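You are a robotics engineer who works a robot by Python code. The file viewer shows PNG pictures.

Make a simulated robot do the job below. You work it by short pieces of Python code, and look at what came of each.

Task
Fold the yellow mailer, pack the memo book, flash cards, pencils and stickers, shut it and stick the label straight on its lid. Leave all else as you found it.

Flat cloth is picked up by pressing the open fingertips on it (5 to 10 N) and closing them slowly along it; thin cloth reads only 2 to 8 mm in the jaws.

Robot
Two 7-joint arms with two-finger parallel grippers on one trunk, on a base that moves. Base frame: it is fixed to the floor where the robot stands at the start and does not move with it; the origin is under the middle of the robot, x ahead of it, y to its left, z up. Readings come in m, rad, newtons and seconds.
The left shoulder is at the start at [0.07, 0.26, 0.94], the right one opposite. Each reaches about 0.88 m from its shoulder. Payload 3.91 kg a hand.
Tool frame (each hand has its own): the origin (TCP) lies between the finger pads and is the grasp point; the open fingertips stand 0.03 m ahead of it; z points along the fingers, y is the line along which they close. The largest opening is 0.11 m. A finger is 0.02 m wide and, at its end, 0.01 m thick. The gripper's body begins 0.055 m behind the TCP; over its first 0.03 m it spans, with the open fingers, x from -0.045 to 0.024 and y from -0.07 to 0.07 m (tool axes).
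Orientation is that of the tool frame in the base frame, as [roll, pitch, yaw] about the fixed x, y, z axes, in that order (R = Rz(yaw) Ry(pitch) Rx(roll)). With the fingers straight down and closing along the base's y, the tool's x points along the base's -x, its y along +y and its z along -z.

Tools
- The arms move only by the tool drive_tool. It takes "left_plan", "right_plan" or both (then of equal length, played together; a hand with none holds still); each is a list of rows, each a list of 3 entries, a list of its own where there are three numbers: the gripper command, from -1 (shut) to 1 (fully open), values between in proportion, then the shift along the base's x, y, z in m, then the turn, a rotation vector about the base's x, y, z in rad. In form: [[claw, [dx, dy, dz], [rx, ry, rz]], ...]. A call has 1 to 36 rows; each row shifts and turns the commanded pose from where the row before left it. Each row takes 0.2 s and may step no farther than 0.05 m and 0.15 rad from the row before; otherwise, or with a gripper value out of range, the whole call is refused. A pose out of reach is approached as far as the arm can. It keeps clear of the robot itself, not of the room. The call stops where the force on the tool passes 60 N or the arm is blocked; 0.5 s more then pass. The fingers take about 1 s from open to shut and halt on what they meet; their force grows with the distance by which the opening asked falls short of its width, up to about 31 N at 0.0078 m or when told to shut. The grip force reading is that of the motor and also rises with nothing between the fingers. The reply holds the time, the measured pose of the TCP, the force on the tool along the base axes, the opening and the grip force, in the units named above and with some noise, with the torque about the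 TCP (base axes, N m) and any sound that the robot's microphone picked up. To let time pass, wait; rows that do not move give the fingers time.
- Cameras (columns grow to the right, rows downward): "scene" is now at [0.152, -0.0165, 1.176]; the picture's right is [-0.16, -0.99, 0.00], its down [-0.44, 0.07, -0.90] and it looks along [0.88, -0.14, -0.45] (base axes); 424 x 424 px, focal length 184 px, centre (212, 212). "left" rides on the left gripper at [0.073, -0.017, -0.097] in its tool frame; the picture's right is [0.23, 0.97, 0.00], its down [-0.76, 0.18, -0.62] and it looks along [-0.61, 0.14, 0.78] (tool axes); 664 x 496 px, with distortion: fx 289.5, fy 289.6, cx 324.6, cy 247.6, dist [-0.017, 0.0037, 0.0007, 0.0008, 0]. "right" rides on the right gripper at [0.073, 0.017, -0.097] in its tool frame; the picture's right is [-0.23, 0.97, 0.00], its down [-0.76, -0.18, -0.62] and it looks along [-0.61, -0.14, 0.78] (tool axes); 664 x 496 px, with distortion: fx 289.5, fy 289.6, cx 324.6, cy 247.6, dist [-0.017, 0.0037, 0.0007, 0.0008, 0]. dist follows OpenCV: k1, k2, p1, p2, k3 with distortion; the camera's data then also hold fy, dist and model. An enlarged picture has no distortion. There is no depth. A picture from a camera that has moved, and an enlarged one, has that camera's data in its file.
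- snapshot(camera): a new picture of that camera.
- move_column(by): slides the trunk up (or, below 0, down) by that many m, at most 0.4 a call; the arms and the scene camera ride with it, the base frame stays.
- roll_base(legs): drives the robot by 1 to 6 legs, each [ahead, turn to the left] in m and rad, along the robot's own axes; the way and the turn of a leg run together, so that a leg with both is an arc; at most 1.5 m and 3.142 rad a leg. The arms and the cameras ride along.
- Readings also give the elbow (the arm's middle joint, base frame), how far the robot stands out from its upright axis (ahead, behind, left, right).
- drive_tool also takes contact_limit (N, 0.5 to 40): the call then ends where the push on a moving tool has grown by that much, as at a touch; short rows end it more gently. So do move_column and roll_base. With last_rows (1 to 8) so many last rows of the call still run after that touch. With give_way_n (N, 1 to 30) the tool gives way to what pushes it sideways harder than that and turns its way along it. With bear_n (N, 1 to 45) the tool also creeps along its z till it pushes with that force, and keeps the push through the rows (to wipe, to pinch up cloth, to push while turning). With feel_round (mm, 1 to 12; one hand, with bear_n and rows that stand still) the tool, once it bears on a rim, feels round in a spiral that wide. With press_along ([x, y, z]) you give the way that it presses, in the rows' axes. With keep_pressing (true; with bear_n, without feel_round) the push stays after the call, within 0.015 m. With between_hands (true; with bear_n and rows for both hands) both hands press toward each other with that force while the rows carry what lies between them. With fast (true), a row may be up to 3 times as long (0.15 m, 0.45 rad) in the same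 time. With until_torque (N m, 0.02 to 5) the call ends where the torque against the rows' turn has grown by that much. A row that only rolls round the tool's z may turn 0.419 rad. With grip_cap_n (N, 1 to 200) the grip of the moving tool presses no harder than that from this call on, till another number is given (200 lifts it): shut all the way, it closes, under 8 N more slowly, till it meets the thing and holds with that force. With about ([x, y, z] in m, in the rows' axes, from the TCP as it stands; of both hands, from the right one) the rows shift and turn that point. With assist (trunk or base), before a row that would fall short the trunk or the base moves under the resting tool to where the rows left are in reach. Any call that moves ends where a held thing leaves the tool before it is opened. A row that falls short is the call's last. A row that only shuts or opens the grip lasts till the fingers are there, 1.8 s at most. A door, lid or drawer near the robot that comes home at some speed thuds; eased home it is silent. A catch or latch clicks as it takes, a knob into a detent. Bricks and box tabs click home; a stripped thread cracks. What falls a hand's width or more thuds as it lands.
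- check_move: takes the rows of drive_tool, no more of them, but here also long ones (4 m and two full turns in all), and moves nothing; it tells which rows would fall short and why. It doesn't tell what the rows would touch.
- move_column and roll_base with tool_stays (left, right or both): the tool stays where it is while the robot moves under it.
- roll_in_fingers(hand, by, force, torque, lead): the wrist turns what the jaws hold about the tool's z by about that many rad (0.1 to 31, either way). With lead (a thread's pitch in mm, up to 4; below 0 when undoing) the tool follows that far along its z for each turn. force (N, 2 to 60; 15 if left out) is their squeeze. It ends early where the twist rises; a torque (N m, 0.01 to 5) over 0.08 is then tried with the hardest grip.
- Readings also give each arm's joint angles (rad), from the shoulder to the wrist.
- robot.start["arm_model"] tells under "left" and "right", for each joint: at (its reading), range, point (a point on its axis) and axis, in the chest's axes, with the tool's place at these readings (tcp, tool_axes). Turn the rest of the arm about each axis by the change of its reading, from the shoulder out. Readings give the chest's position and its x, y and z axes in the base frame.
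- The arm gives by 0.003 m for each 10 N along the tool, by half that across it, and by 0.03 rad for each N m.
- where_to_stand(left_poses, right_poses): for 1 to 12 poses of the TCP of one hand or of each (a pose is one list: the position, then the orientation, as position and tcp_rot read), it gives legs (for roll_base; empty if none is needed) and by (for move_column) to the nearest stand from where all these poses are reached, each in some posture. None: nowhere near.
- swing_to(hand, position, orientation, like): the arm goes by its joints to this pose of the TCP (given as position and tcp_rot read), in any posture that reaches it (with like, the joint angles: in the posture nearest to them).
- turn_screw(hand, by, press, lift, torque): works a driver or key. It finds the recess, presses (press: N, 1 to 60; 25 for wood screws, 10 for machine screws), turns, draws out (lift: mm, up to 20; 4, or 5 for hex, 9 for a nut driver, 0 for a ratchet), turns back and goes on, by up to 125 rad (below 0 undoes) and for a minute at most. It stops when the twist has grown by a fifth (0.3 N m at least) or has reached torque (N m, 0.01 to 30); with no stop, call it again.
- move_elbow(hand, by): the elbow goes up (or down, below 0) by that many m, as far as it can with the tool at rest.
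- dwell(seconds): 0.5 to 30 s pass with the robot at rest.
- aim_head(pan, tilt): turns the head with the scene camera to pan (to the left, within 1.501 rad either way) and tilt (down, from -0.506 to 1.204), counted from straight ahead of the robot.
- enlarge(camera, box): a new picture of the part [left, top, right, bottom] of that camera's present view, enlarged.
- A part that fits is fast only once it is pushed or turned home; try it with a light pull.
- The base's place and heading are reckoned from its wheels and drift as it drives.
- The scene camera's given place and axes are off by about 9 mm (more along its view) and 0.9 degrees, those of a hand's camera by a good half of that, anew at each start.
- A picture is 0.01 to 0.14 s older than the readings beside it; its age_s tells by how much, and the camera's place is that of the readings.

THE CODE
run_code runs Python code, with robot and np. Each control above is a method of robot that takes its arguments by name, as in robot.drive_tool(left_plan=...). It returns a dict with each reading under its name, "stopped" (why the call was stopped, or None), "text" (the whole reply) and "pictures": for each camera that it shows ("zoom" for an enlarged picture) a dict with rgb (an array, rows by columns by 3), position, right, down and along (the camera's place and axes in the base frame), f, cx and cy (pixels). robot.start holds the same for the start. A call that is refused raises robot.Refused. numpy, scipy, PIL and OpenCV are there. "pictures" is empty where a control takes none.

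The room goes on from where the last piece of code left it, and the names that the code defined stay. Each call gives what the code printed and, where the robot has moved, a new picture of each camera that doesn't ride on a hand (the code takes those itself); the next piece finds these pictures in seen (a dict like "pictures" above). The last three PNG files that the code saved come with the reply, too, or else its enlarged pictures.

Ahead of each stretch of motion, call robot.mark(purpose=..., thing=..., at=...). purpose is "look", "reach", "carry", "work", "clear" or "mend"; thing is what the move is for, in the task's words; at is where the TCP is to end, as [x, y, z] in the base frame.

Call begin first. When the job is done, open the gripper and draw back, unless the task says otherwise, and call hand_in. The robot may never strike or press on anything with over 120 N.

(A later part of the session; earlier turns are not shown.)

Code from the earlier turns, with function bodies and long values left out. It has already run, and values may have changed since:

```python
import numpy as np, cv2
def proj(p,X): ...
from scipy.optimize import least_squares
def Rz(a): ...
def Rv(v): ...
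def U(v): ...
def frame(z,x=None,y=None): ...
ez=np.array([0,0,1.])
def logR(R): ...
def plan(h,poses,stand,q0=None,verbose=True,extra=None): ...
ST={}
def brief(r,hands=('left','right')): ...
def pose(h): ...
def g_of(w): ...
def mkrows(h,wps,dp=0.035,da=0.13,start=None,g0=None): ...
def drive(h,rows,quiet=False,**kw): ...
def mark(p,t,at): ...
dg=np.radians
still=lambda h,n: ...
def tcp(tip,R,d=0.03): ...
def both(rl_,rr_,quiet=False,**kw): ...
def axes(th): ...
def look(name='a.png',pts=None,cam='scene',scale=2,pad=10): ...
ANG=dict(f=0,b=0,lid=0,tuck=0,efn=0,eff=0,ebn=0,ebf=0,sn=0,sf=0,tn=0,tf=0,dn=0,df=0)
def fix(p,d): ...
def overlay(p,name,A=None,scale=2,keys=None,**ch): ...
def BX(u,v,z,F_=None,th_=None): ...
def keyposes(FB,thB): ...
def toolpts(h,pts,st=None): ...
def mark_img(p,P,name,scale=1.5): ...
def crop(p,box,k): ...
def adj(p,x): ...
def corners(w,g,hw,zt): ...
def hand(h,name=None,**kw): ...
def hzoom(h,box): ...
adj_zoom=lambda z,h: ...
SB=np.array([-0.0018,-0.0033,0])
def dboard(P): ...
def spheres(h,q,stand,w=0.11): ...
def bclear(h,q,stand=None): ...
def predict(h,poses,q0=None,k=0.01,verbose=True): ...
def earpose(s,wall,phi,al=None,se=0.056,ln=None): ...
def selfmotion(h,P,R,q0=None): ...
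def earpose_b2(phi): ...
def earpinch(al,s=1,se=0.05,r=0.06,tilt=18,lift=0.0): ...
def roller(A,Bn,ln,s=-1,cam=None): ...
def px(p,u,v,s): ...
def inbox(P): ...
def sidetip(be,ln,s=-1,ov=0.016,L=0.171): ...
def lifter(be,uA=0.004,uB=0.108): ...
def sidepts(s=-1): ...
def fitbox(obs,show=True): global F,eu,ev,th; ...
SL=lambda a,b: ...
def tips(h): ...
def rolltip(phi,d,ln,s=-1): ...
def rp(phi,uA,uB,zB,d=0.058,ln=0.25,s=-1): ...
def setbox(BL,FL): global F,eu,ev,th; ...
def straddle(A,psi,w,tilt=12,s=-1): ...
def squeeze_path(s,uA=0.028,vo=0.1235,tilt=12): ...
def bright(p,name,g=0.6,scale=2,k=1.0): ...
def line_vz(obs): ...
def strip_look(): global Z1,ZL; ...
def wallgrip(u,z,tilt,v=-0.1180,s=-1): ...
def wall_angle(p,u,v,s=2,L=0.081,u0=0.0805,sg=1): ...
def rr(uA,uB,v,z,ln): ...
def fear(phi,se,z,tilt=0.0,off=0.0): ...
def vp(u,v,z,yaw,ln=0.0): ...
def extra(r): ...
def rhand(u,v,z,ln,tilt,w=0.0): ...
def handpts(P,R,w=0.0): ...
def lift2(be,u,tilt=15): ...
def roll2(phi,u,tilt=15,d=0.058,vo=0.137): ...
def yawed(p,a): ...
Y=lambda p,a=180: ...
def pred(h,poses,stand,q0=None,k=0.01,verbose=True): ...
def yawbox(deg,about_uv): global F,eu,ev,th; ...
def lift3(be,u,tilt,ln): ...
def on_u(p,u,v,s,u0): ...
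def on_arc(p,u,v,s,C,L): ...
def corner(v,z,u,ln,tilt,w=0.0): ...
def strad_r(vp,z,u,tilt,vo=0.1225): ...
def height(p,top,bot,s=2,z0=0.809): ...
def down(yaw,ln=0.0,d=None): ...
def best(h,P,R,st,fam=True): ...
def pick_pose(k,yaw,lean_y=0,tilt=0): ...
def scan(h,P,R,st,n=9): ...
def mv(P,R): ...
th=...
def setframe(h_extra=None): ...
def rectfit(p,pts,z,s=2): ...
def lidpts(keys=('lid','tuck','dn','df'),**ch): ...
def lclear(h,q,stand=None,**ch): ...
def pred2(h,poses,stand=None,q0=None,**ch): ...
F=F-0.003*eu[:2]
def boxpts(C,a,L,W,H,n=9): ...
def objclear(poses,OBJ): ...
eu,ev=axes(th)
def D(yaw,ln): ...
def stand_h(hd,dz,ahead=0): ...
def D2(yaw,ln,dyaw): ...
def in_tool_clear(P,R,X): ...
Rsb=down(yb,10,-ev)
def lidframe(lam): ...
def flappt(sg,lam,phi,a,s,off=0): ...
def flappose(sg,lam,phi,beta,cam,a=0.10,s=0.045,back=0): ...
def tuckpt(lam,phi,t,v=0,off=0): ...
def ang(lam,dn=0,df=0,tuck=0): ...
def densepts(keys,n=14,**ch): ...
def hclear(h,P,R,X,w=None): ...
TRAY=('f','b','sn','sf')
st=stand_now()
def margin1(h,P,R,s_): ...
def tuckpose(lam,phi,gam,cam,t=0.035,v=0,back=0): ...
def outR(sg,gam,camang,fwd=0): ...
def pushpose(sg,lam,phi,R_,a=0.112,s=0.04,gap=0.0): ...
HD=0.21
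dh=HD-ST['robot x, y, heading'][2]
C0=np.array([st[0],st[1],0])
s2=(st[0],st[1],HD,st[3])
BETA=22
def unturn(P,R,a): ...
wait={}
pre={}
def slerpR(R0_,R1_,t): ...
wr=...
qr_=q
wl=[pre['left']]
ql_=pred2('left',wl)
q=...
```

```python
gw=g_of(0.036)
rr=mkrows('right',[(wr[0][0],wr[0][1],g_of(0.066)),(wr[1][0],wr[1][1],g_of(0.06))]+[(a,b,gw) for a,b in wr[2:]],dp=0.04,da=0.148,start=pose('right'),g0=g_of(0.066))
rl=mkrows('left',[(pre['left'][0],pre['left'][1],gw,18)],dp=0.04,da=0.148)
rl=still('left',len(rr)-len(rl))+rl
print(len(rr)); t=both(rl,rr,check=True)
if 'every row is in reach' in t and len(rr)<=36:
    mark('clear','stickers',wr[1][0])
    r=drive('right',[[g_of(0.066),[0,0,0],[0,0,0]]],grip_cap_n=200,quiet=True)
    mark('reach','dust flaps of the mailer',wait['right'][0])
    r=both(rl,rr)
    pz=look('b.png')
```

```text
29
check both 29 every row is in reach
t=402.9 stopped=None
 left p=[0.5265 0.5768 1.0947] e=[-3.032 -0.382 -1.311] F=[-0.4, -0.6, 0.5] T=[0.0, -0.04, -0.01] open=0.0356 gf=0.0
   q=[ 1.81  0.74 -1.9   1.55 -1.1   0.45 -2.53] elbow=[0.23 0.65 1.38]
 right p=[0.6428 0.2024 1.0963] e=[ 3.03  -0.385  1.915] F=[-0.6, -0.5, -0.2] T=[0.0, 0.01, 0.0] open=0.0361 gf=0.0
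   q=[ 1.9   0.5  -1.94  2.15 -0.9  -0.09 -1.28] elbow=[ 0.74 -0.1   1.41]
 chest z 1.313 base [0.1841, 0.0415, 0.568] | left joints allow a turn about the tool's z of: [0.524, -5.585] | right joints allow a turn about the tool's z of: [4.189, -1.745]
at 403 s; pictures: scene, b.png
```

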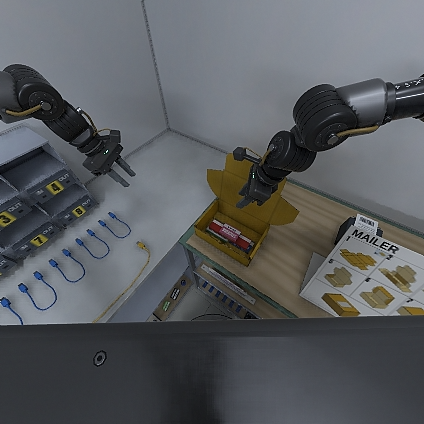

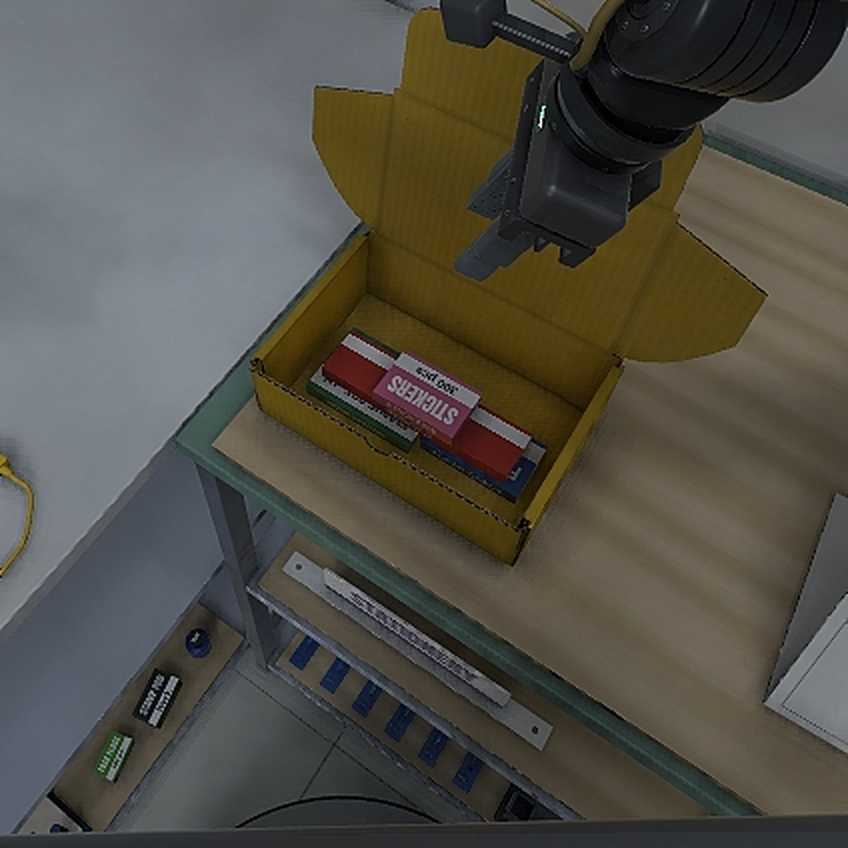

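```python
mark('reach','dust flaps of the mailer',wait['right'][0])
r=brief(robot.roll_base(legs=[[0,float(dh)]]))
pR=hand('right','a.png'); pL=hand('left','b.png')
ps=look('c.png',pts=[BX(u,v,z) for u in (-0.12,0.1) for v in (-0.2,0.2) for z in (0,0.32)]); overlay(fix(ps,SB),'c.png',scale=2)
```

```text
t=404.6 stopped=None
 left p=[0.6929 0.4275 1.096 ] e=[-3.029 -0.385 -1.669] F=[0.0, 0.0, 0.3] T=[0.01, 0.0, -0.03] open=0.0356 gf=0.2
   q=[ 1.81  0.74 -1.9   1.54 -1.1   0.45 -2.53] elbow=[0.44 0.59 1.37]
 right p=[0.6727 0.0363 1.0965] e=[ 3.029 -0.386  1.558] F=[0.1, 0.6, 0.0] T=[-0.03, 0.02, 0.02] open=0.0361 gf=0.1
   q=[ 1.9   0.5  -1.94  2.15 -0.9  -0.09 -1.28] elbow=[ 0.66 -0.29  1.41]
 chest z 1.314 base [0.1861, 0.0395, 0.212]
at 405 s; pictures: scene, a.png, b.png, c.png
```

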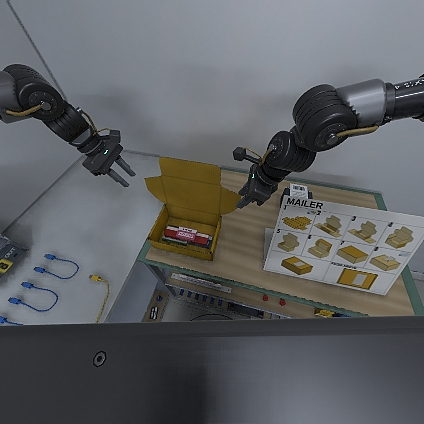

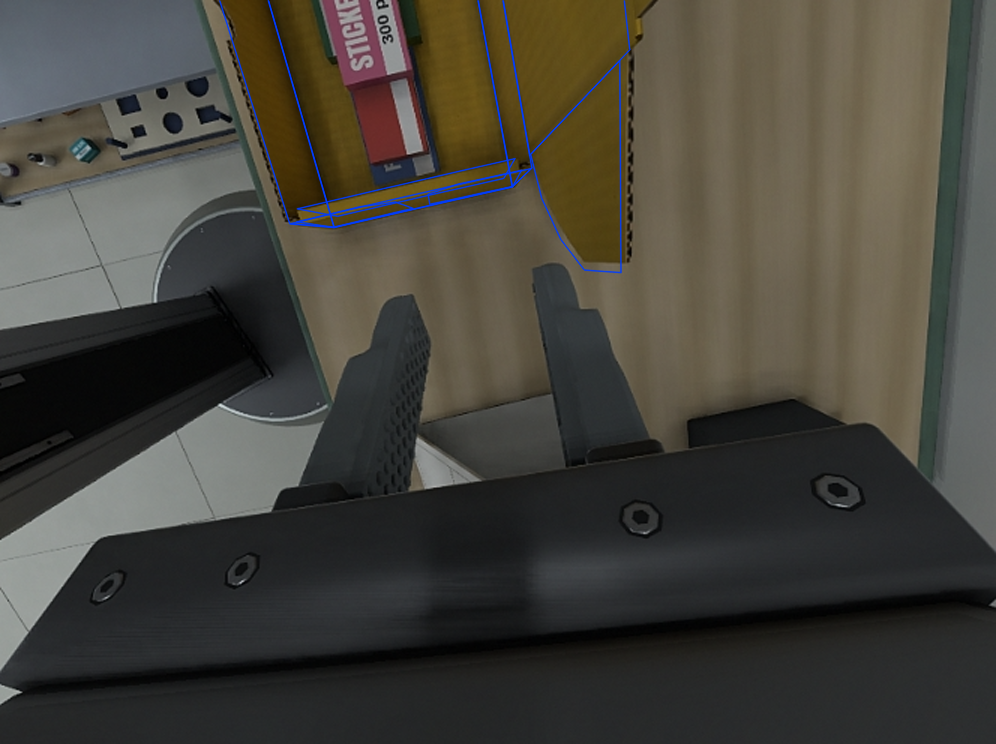

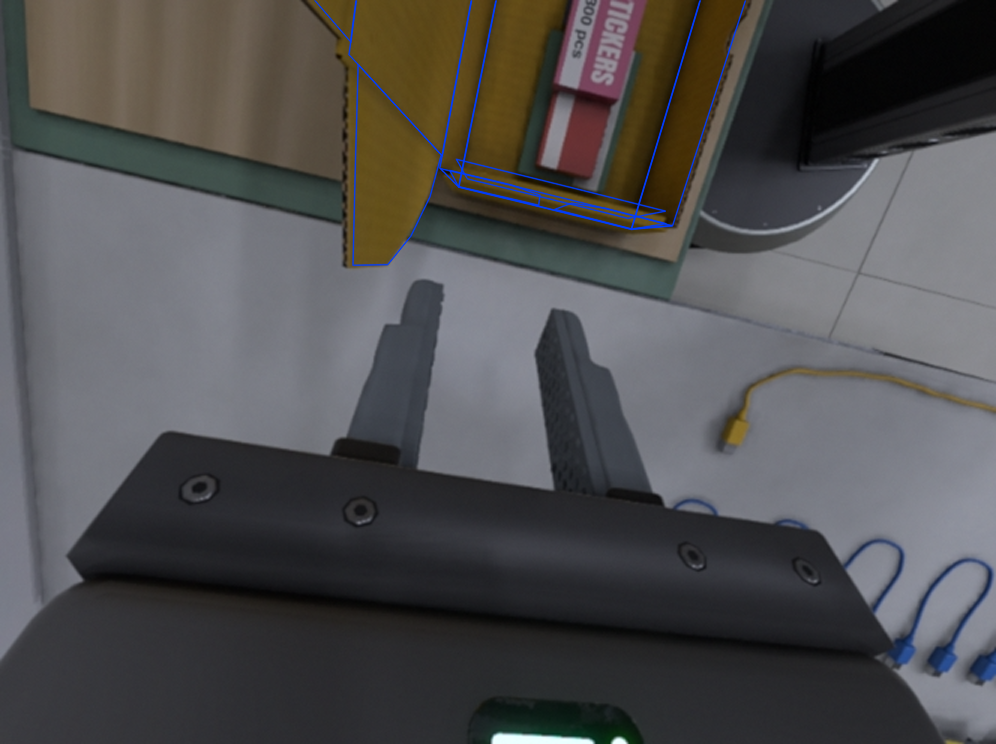

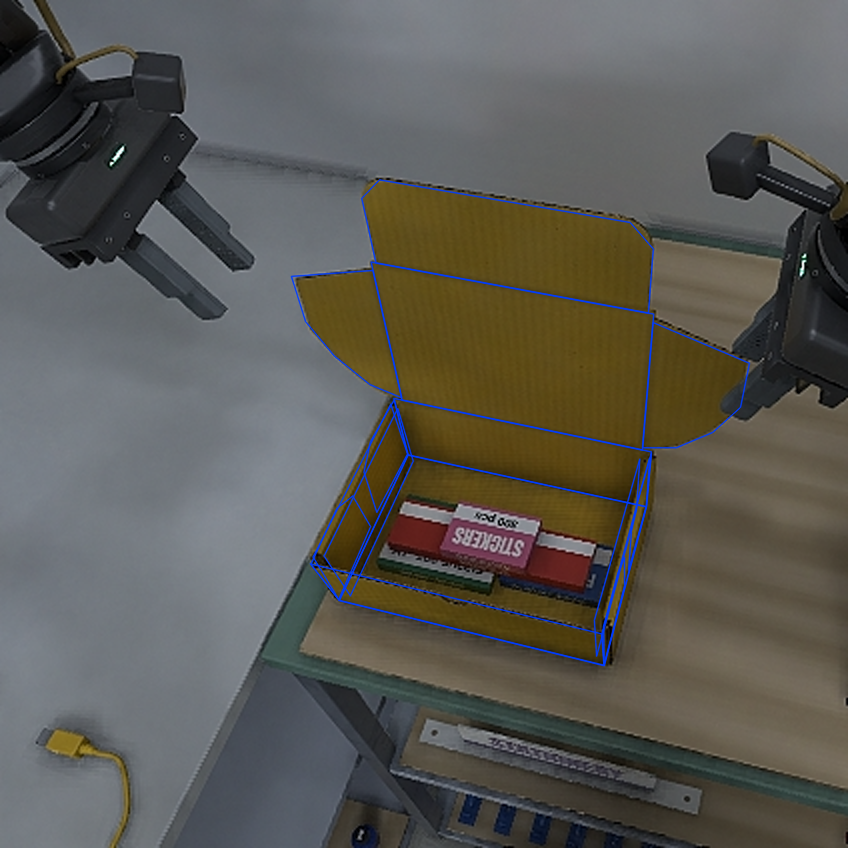

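```python
def fitlid(obs,x0,free,show=True):
    """obs: (pic,u,v,fn) with fn(par)->world point; par dict"""
    def f(x):
        par=dict(x0); par.update(zip(free,x)); out=[]
        for (p_,u,v),fn in obs:
            W=fn(par)+par.get('du',0)*eu+par.get('dv',0)*ev; out+=list((proj(p_,np.array([W]))[0]-[u,v])*np.linalg.norm(W-p_['position'])/p_['f']*1000)
        return np.array(out)
    s=least_squares(f,[x0.get(k,0) for k in free],x_scale=[0.001 if k in('du','dv') else 1 for k in free])
    if show: print(dict(zip(free,np.round(s.x,4))),'resid mm',np.round(s.fun,1))
    return dict(zip(free,s.x))
obs=[(px(pR,628,262,1.5),lambda q:flappt(1,q['lam'],q['df'],0.123,0.075)[0]),(px(pR,631,50,1.5),lambda q:flappt(1,q['lam'],q['df'],0.145,0.0)[0]),
     (px(pL,345,266,1.5),lambda q:flappt(-1,q['lam'],q['dn'],0.123,0.075)[0]),(px(pL,346,66,1.5),lambda q:flappt(-1,q['lam'],q['dn'],0.145,0.0)[0])]
fitlid(obs,dict(lam=96,df=0,dn=0),['lam','dv','df','dn'])
z=robot.enlarge(camera='scene',box=[258,190,424,305])['pictures']['zoom']; bright(z,'a.png',g=1,scale=2.6)
```

```text
{'lam': np.float64(97.805), 'dv': np.float64(-0.0021), 'df': np.float64(-0.2473), 'dn': np.float64(0.2203)} resid mm [ 0.4  1.6 -0.1  0.4 -0.2  0.8 -0.3  0.9]
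at 405 s; pictures: a.png
```

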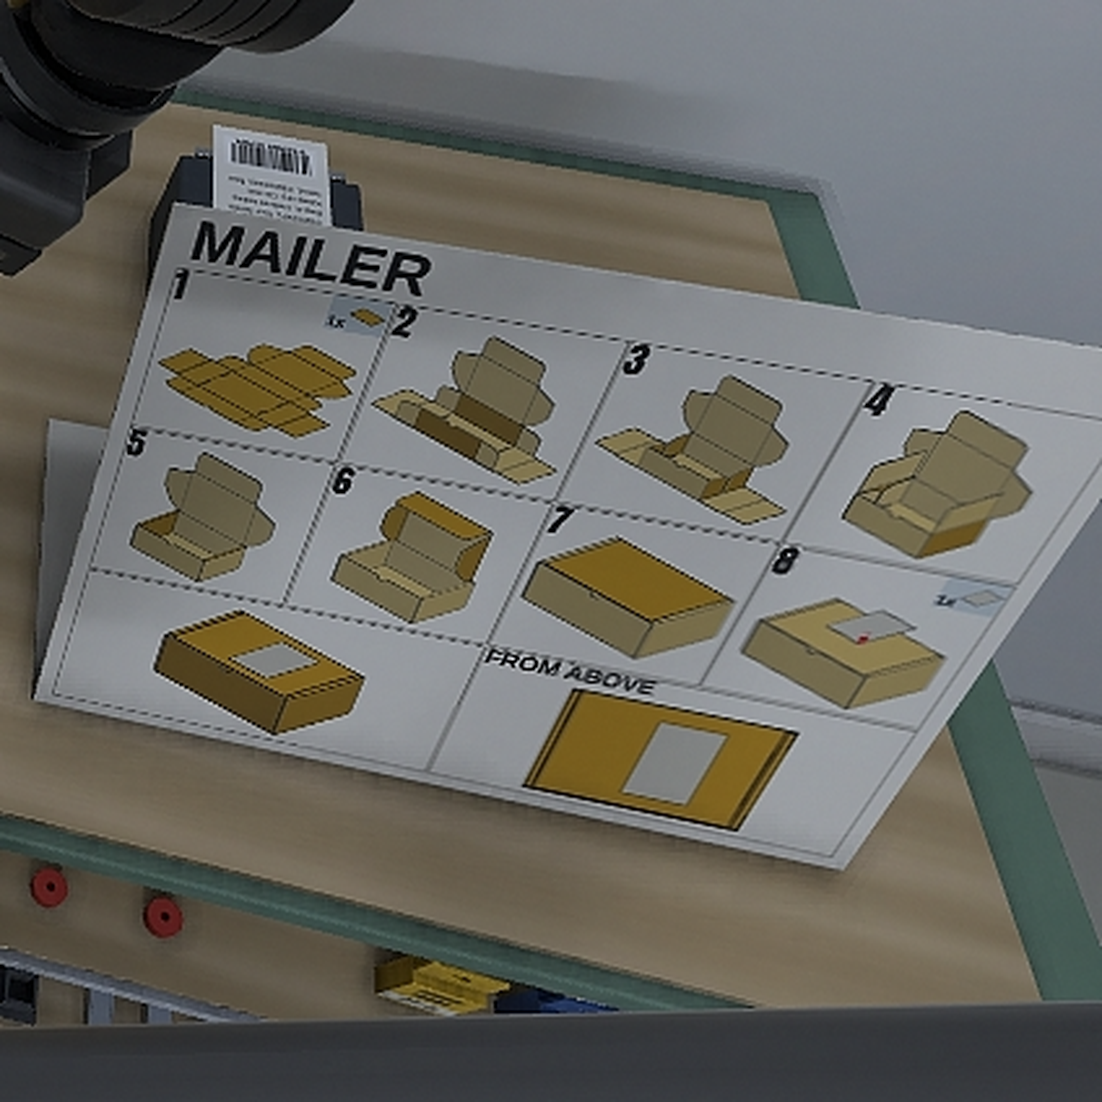

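```python
F=F-0.002*ev[:2]; LAM=97.8; ANG.update(ang(LAM))
FA,FS=0.098,0.047
def fp(sg,f,b=0,beta=BETA,lam=None): return flappose(sg,LAM if lam is None else lam,f,beta,1,a=FA,s=FS,back=b)
gq=g_of(0.024)
rows={}
for h,sg in (('right',1),('left',-1)):
    rows[h]=mkrows(h,[(*fp(sg,0,0.065),gw,4),(*fp(sg,0,0.035),gq,2),(*fp(sg,0,0.0),gq,2)],dp=0.035,da=0.12)
    arc=mkrows(h,[(*fp(sg,f),g_of(0.0045),1) for f in np.linspace(0,104,17)[1:]],start=fp(sg,0),g0=gq)
    rows[h+'arc']=arc
t=both(rows['left']+rows['leftarc'],rows['right']+rows['rightarc'],check=True)
mark('reach','dust flaps of the mailer',fp(1,0)[0])
r=both(rows['left'][:6],rows['right'][:6])
pR=hand('right','a.png'); pL=hand('left','b.png')
```

```text
check both 24 every row is in reach
t=407.1 stopped=None
 left p=[0.7703 0.4079 1.0486] e=[ 2.996 -0.378 -1.572] F=[-0.2, -0.6, -0.5] T=[0.01, -0.05, 0.02] open=0.0236 gf=0.1
   q=[ 1.73  0.23 -2.34  0.77 -1.1   1.02 -2.73] elbow=[0.55 0.44 1.35]
 right p=[0.7466 0.0437 1.0491] e=[-2.995 -0.386  1.459] F=[0.3, -0.4, -0.8] T=[0.0, 0.03, 0.03] open=0.0240 gf=0.1
   q=[ 1.76  0.46 -1.97  1.67 -0.85  0.29 -1.56] elbow=[ 0.68 -0.27  1.36]
 chest z 1.312 base [0.1861, 0.0395, 0.212] | left joints allow a turn about the tool's z of: [0.524, -6.109] | right joints allow a turn about the tool's z of: [4.712, -1.571]
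at 407 s; pictures: scene, a.png, b.png
```

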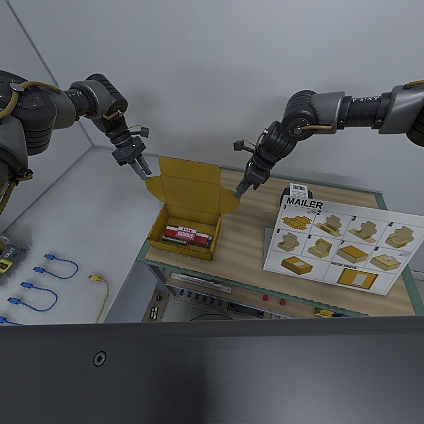

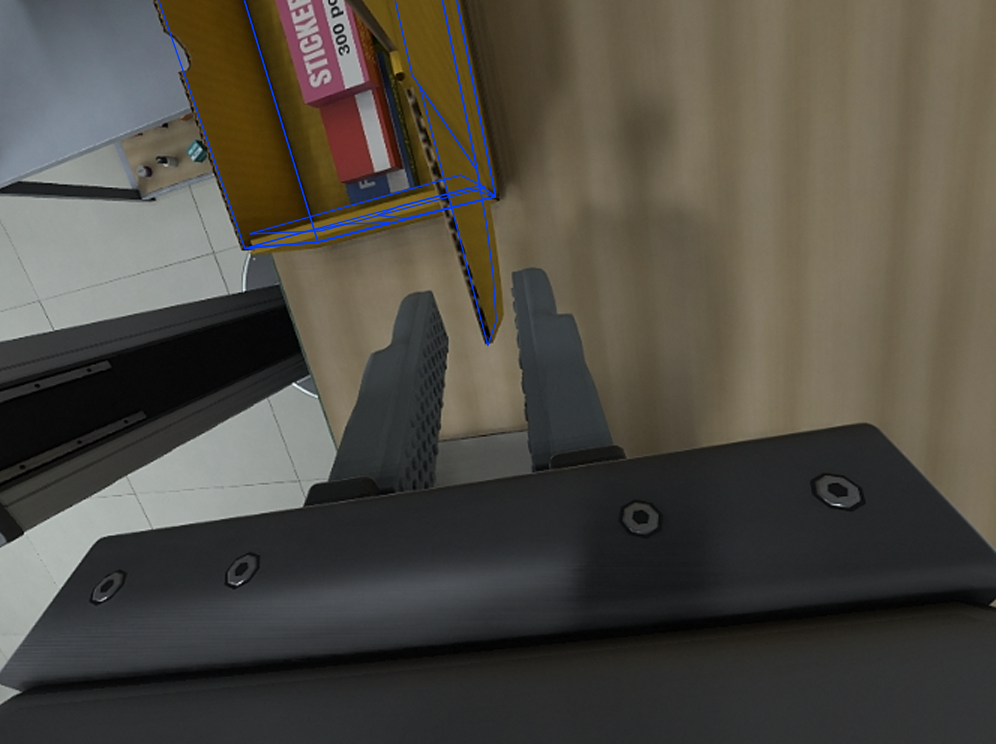

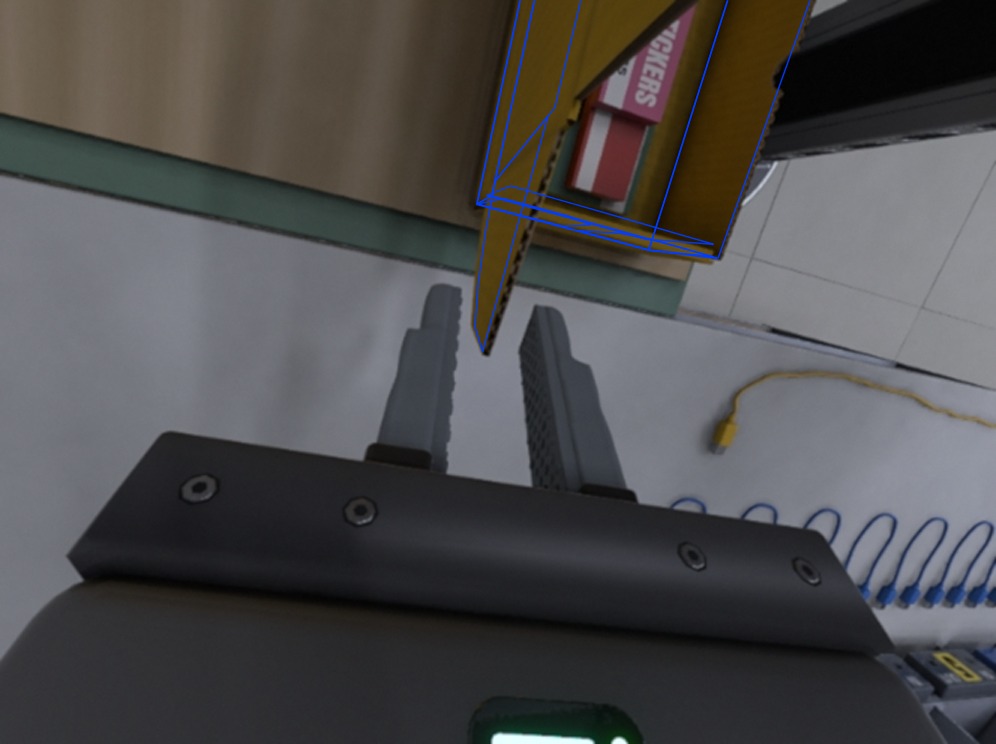

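```python
obs2=obs+[(px(pR,487,342,1.5),lambda q:flappt(1,q['lam'],q['df'],0.123,0.075)[0]),(px(pR,411,90,1.5),lambda q:flappt(1,q['lam'],q['df'],0.145,0.0)[0]),
     (px(pL,487,353,1.5),lambda q:flappt(-1,q['lam'],q['dn'],0.123,0.075)[0]),(px(pL,564,125,1.5),lambda q:flappt(-1,q['lam'],q['dn'],0.145,0.0)[0])]
o=fitlid(obs2,dict(lam=97,df=0,dn=0),['lam','dv','df','dn'])
LAM=97.2; ANG.update(ang(LAM))
gf=g_of(0.0045)
rw={h:mkrows(h,[(*fp(sg,0,0.0),g_of(0.016),3),(None,None,gf,1)],dp=0.02) for h,sg in (('right',1),('left',-1))}
r=both(rw['left'],rw['right'])
mark('work','dust flaps of the mailer',fp(1,104)[0])
rw={h:mkrows(h,[(*fp(sg,f),gf,1) for f in np.linspace(0,42,8)[1:]]) for h,sg in (('right',1),('left',-1))}
r=both(rw['left'],rw['right'])
pR=hand('right','a.png',dn=40,df=40); pL=hand('left','b.png',dn=40,df=40)
SP=[BX(u,v,z) for u in (-0.12,0.1) for v in (-0.2,0.2) for z in (0,0.32)]
ps=look('c.png',pts=SP); overlay(fix(ps,SB),'c.png',scale=2,dn=40,df=40)
```

```text
{'lam': np.float64(97.0801), 'dv': np.float64(-0.0003), 'df': np.float64(-1.3537), 'dn': np.float64(-0.3645)} resid mm [ 0.2  1.4 -2.3  0.5  0.6  1.2  1.8  1.6  0.3  0.7  0.4 -1.1 -0.8 -0.3 -3.4 -2.1]
t=409.3 stopped=None
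 left p=[0.7604 0.3952 1.0181] e=[ 3.005 -0.376 -1.585] F=[-0.9, -0.2, 0.4] T=[-0.01, 0.0, 0.01] open=0.0051 gf=0.2
   q=[ 1.68  0.27 -2.24  0.86 -1.08  0.89 -2.69] elbow=[0.55 0.46 1.33]
 right p=[0.7452 0.0557 1.0163] e=[-3.003 -0.378  1.454] F=[-0.6, -0.6, 0.6] T=[0.04, 0.0, 0.04] open=0.0039 gf=0.5
   q=[ 1.69  0.42 -1.98  1.64 -0.83  0.23 -1.57] elbow=[ 0.69 -0.25  1.34]
 chest z 1.312 base [0.1861, 0.0395, 0.212] | left joints allow a turn about the tool's z of: [0.698, -5.934] | right joints allow a turn about the tool's z of: [4.712, -1.571]
t=411.8 stopped=None
 left p=[0.7259 0.3813 1.021 ] e=[ 3.05  -0.302 -0.872] F=[-0.1, -1.9, -0.5] T=[0.05, -0.04, -0.15] open=0.0027 gf=22.0
   q=[ 1.61  0.6  -1.79  1.47 -1.09  0.2  -1.76] elbow=[0.48 0.56 1.32]
 right p=[0.7059 0.0737 1.0223] e=[-3.045 -0.301  0.751] F=[0.5, 1.7, -0.9] T=[0.15, 0.04, 0.14] open=0.0050 gf=4.6
   q=[ 1.69  0.33 -1.9   1.88 -1.01 -0.18 -0.61] elbow=[ 0.68 -0.22  1.35]
 chest z 1.314 base [0.1861, 0.0395, 0.212] | left joints allow a turn about the tool's z of: [1.571, -4.887] | right joints allow a turn about the tool's z of: [3.665, -2.618]
at 412 s; pictures: scene, a.png, b.png, c.png
```

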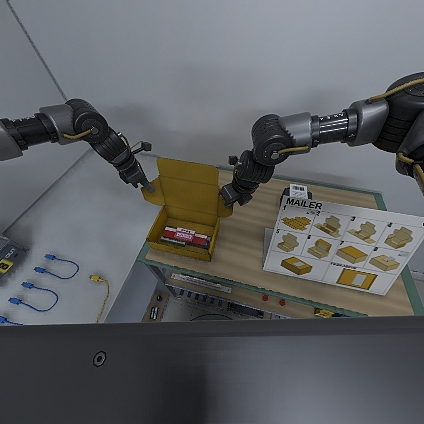

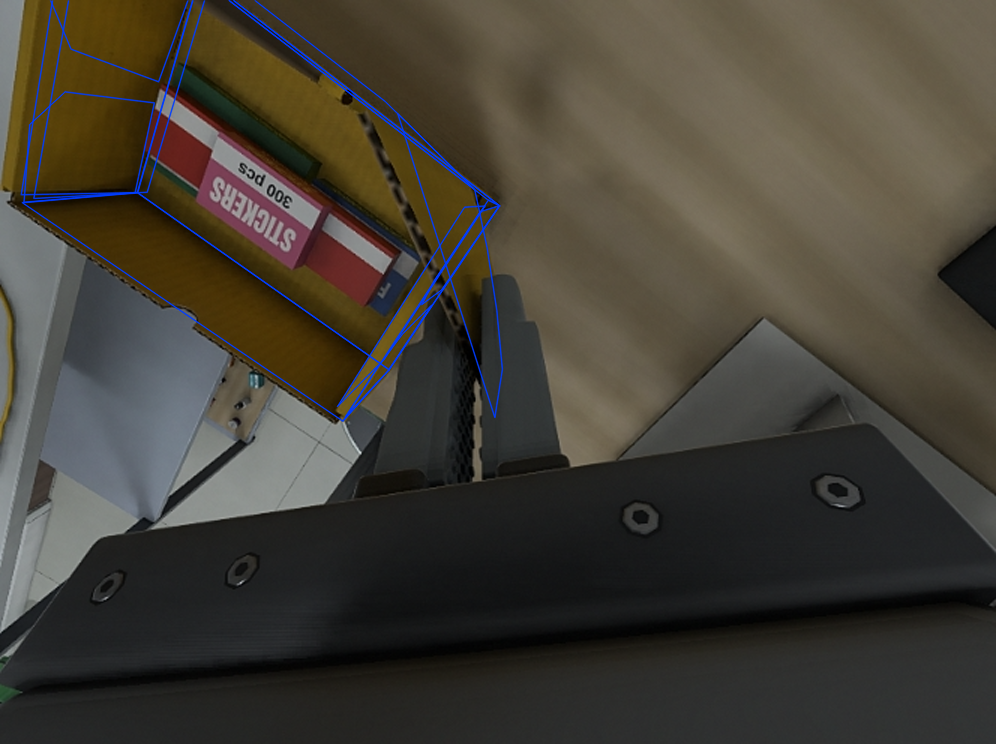

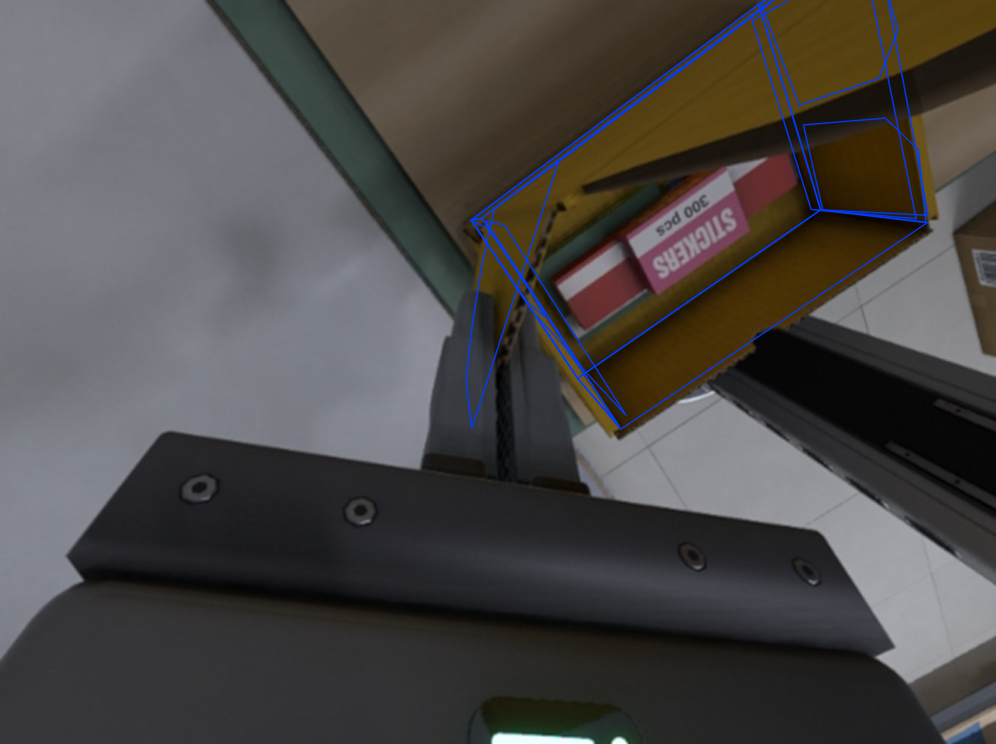

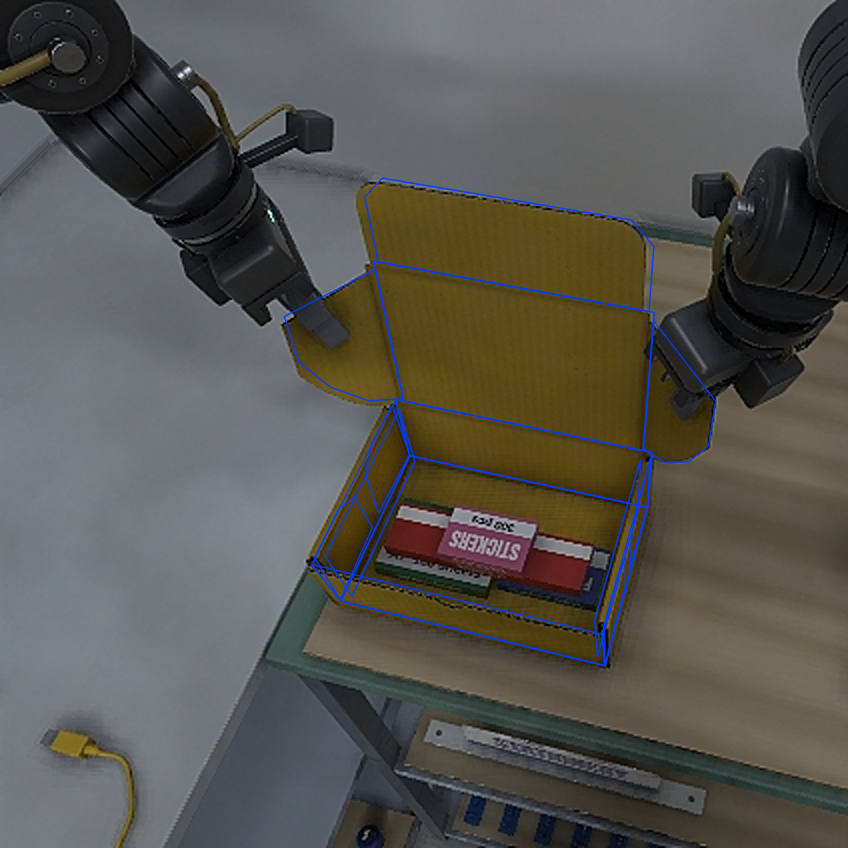

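```python
for h,sg in (('right',1),('left',-1)):
    P,R=pose(h); P0,R0_=fp(sg,42); print(h,np.round(inbox(P)-inbox(P0),4),np.round(np.degrees(logR(R@R0_.T)),1),ST[h+'_ft_force'],ST[h+'_ft_torque'])
fw=lambda v:(lambda q:BX(0.079+0.08*np.cos(dg(86)),v,0.0805))
obs=[(px(pR,362,113,1.5),lambda q:flappt(1,q['lam'],q['df'],0.145,0.0)[0]),(px(pL,556,211,1.5),lambda q:flappt(-1,q['lam'],q['dn'],0.145,0.0)[0]),
     (px(pR,340,420,1.5),fw(0.119)),(px(pR,10,203,1.5),fw(-0.119)),(px(pL,618,437,1.5),fw(-0.119)),(px(pL,930,230,1.5),fw(0.119))]
o=fitlid(obs,dict(lam=96,df=40,dn=40),['lam','du','dv'])
for p_,n in ((pR,'a.png'),(pL,'b.png')): bright(p_,n,g=0.7,scale=1.5)
```

```text
right [-0.0003  0.0009  0.0004] [ 0.1 -0.2  0.3] [0.5, 1.7, -0.9] [0.15, 0.04, 0.14]
left [-0.002   0.0012 -0.0009] [ 0.1 -0.4 -0.3] [-0.1, -1.9, -0.5] [0.05, -0.04, -0.15]
{'lam': np.float64(96.2902), 'du': np.float64(0.0036), 'dv': np.float64(-0.0041)} resid mm [ 0.7  3.5  0.2 -3.6 -3.7  0.6  4.3  0.1 -0.1 -1.1 -7.   0.6]
at 412 s; pictures: a.png, b.png
```

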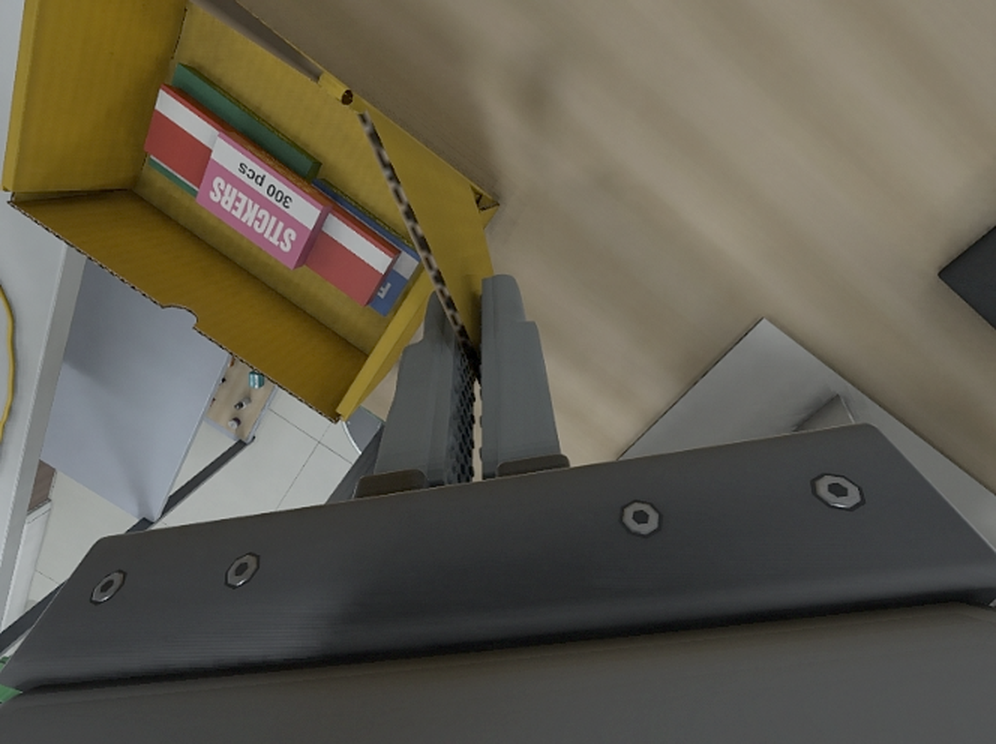

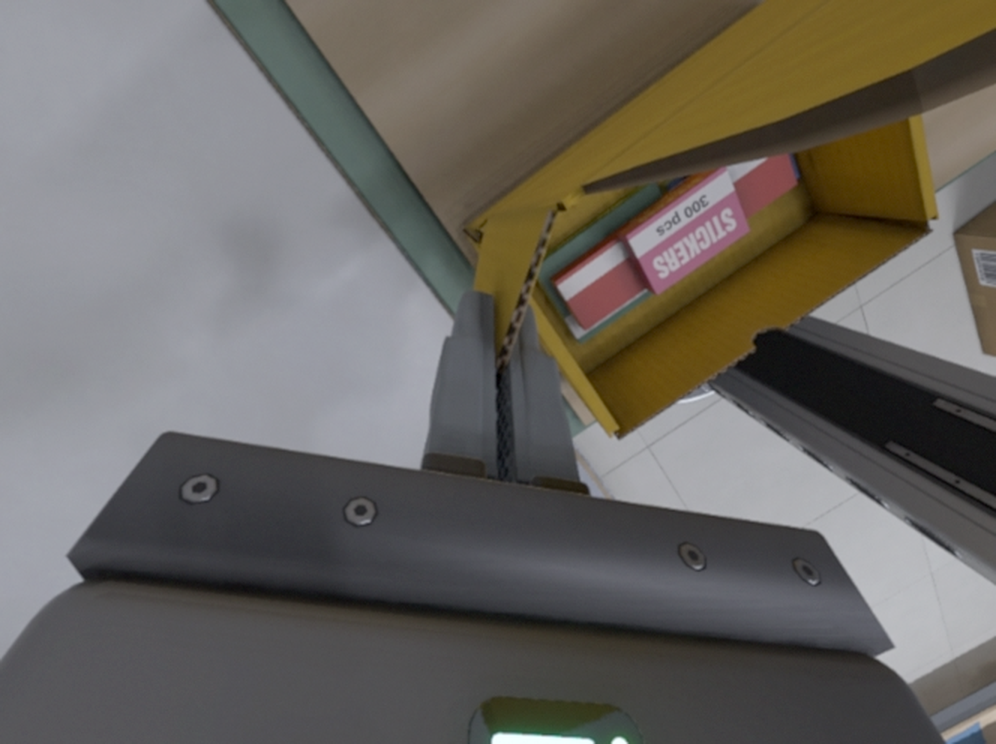

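```python
rw={h:mkrows(h,[(*fp(sg,f),gf,1) for f in np.linspace(42,103,11)[1:]],start=fp(sg,42)) for h,sg in (('right',1),('left',-1))}
t=both(rw['left'],rw['right'],check=True)
r=both(rw['left'],rw['right']); extra(r)
pR=hand('right','a.png',dn=101,df=99); pL=hand('left','b.png',dn=101,df=99)
ps=look('c.png',pts=SP); overlay(fix(ps,SB),'c.png',scale=2,dn=101,df=99)
```

```text
check both 10 every row is in reach
t=413.4 stopped=stopped in row 6 (right hand): the held thing left the tool; the commanded pose is now the measured one
 left p=[0.7129 0.3646 1.0219] e=[ 3.089 -0.268 -0.469] F=[0.6, 1.0, 0.5] T=[0.01, -0.05, -0.02] open=0.0048 gf=1.3
   q=[ 1.6   0.61 -1.75  1.66 -1.14 -0.04 -1.2 ] elbow=[0.48 0.56 1.32]
 right p=[0.6923 0.0937 1.025 ] e=[-3.089 -0.267  0.348] F=[1.1, -1.2, -0.3] T=[0.03, -0.06, 0.03] open=0.0045 gf=1.5
   q=[ 1.71  0.17 -1.9   1.86 -1.18 -0.21 -0.04] elbow=[ 0.68 -0.16  1.36]
 chest z 1.313 base [0.1861, 0.0395, 0.212] | left joints allow a turn about the tool's z of: [1.92, -4.189] | right joints allow a turn about the tool's z of: [2.967, -3.142] | stopped in row 6 (right hand): the held thing left the tool; the commanded pose is now the measured one
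['stopped in row 6 (right hand): the held thing left the tool; the commanded pose is now the measured one']
at 414 s; pictures: scene, a.png, b.png, c.png
```

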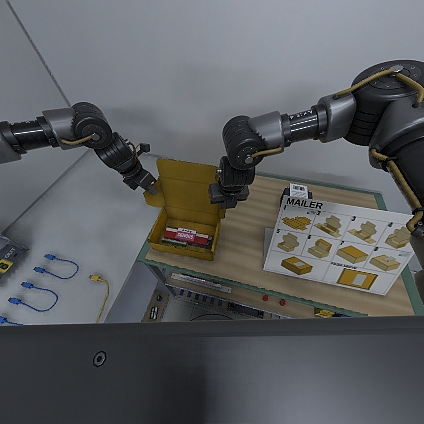

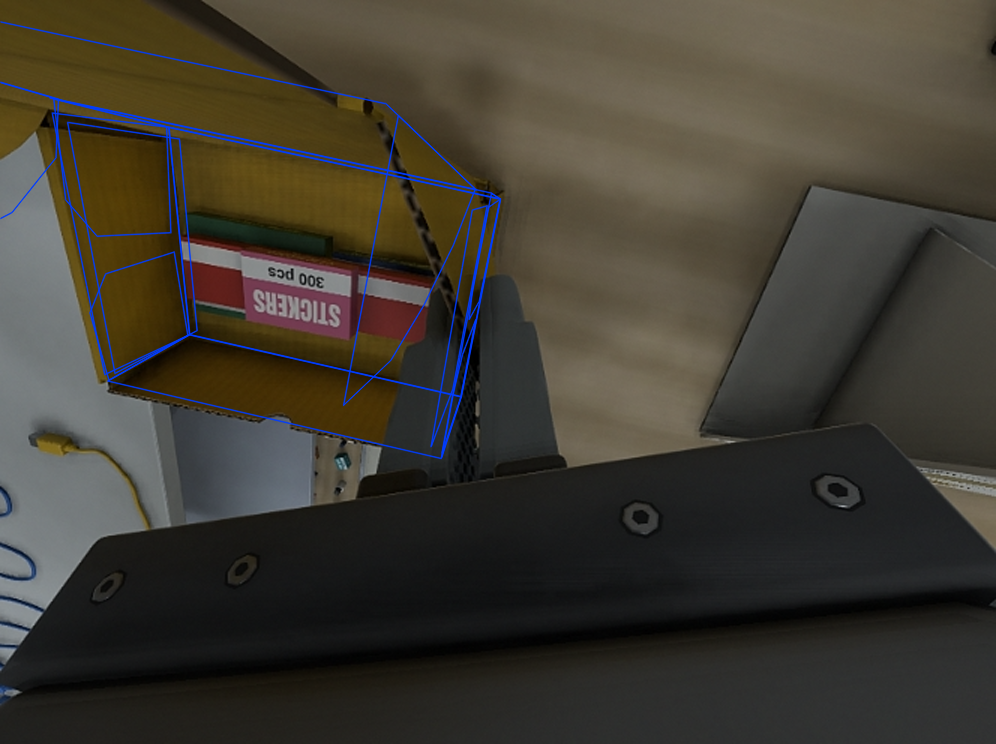

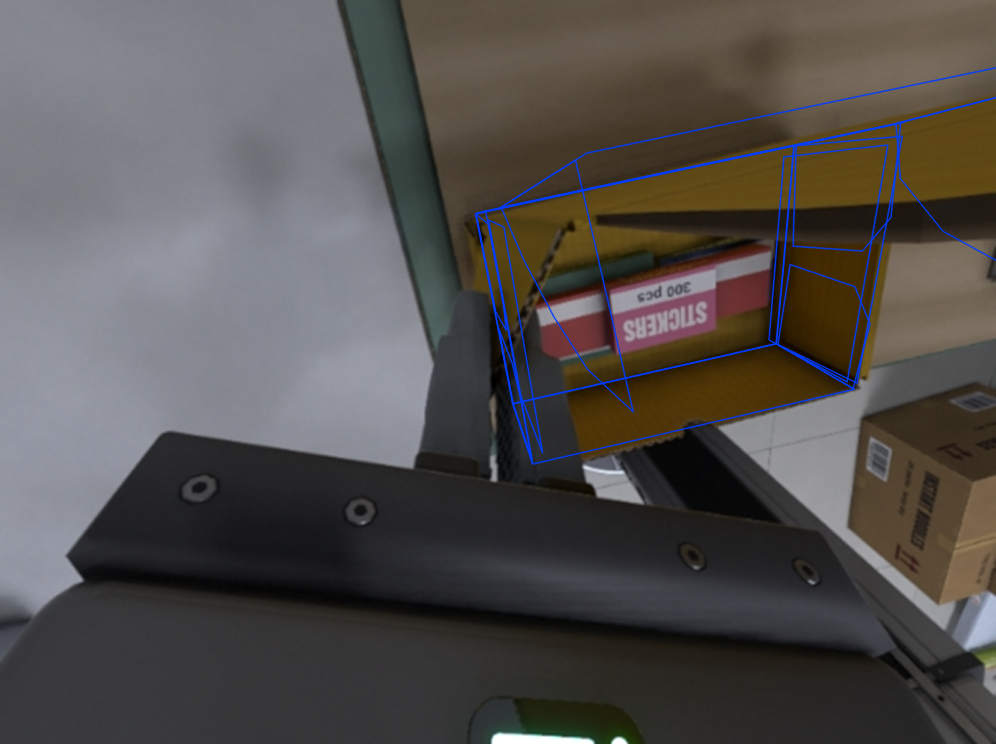

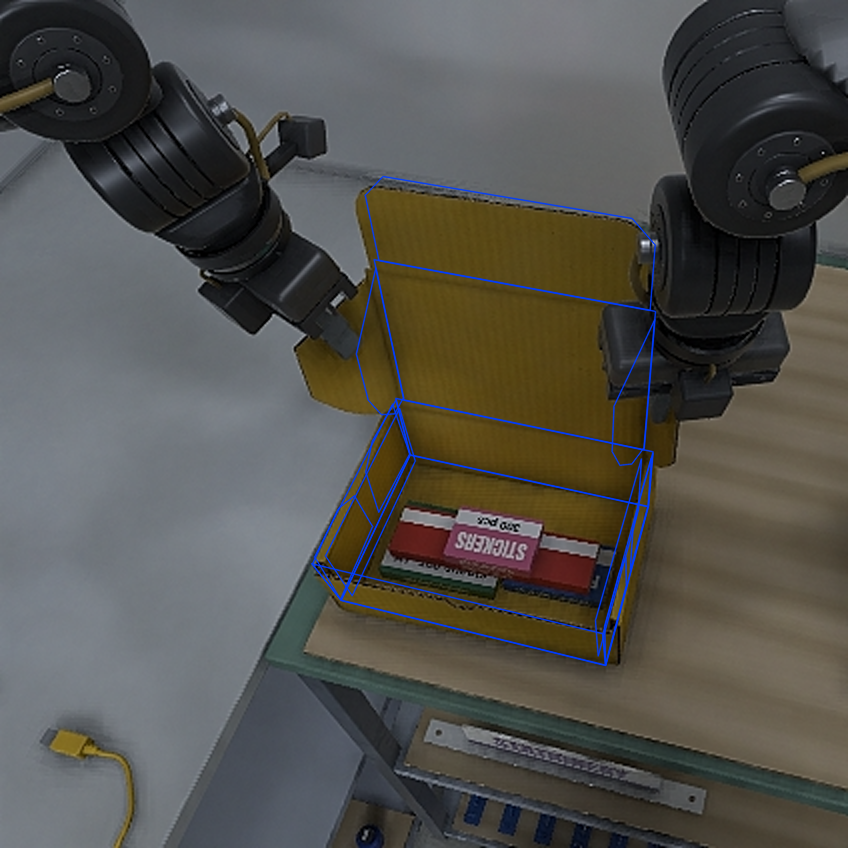

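```python
def fitall(obs,x0,free,apply=False):
    global F,th,eu,ev
    F0,th0=F.copy(),th; eu0,ev0=axes(th0)
    def setp(par):
        global F,th,eu,ev
        F=F0+par.get('du',0)*eu0[:2]+par.get('dv',0)*ev0[:2]; th=th0+dg(par.get('yaw',0)); eu,ev=axes(th)
    def f(x):
        par=dict(x0); par.update(zip(free,x)); setp(par); out=[]
        for (p_,u,v),fn in obs:
            W=fn(par); out+=list((proj(p_,np.array([W]))[0]-[u,v])*np.linalg.norm(W-p_['position'])/p_['f']*1000)
        return np.array(out)
    s=least_squares(f,[x0.get(k,0) for k in free],x_scale=[0.001 if k in('du','dv') else 1 for k in free])
    par=dict(zip(free,s.x)); print({k:round(float(v),4) for k,v in par.items()},'resid mm',np.round(s.fun,1))
    setp(par if apply else {}); return par
for p_,n in ((pR,'a.png'),(pL,'b.png')): bright(p_,n,g=0.7,scale=1.5)
bright(ps,'c.png',g=0.7,scale=2)
for h in ('right','left'):
    P,R=pose(h); print(h,np.round(inbox(P+0.03*R[:,2]),4),'plane dir',np.degrees(np.arctan2(abs(R[:,1]@ev),abs(R[:,1]@eu))))
```

```text
right [-0.0554  0.1314  0.1851] plane dir 65.8618242804079
left [-0.0599 -0.131   0.182 ] plane dir 65.7331789797018
at 414 s; pictures: a.png, b.png, c.png
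```

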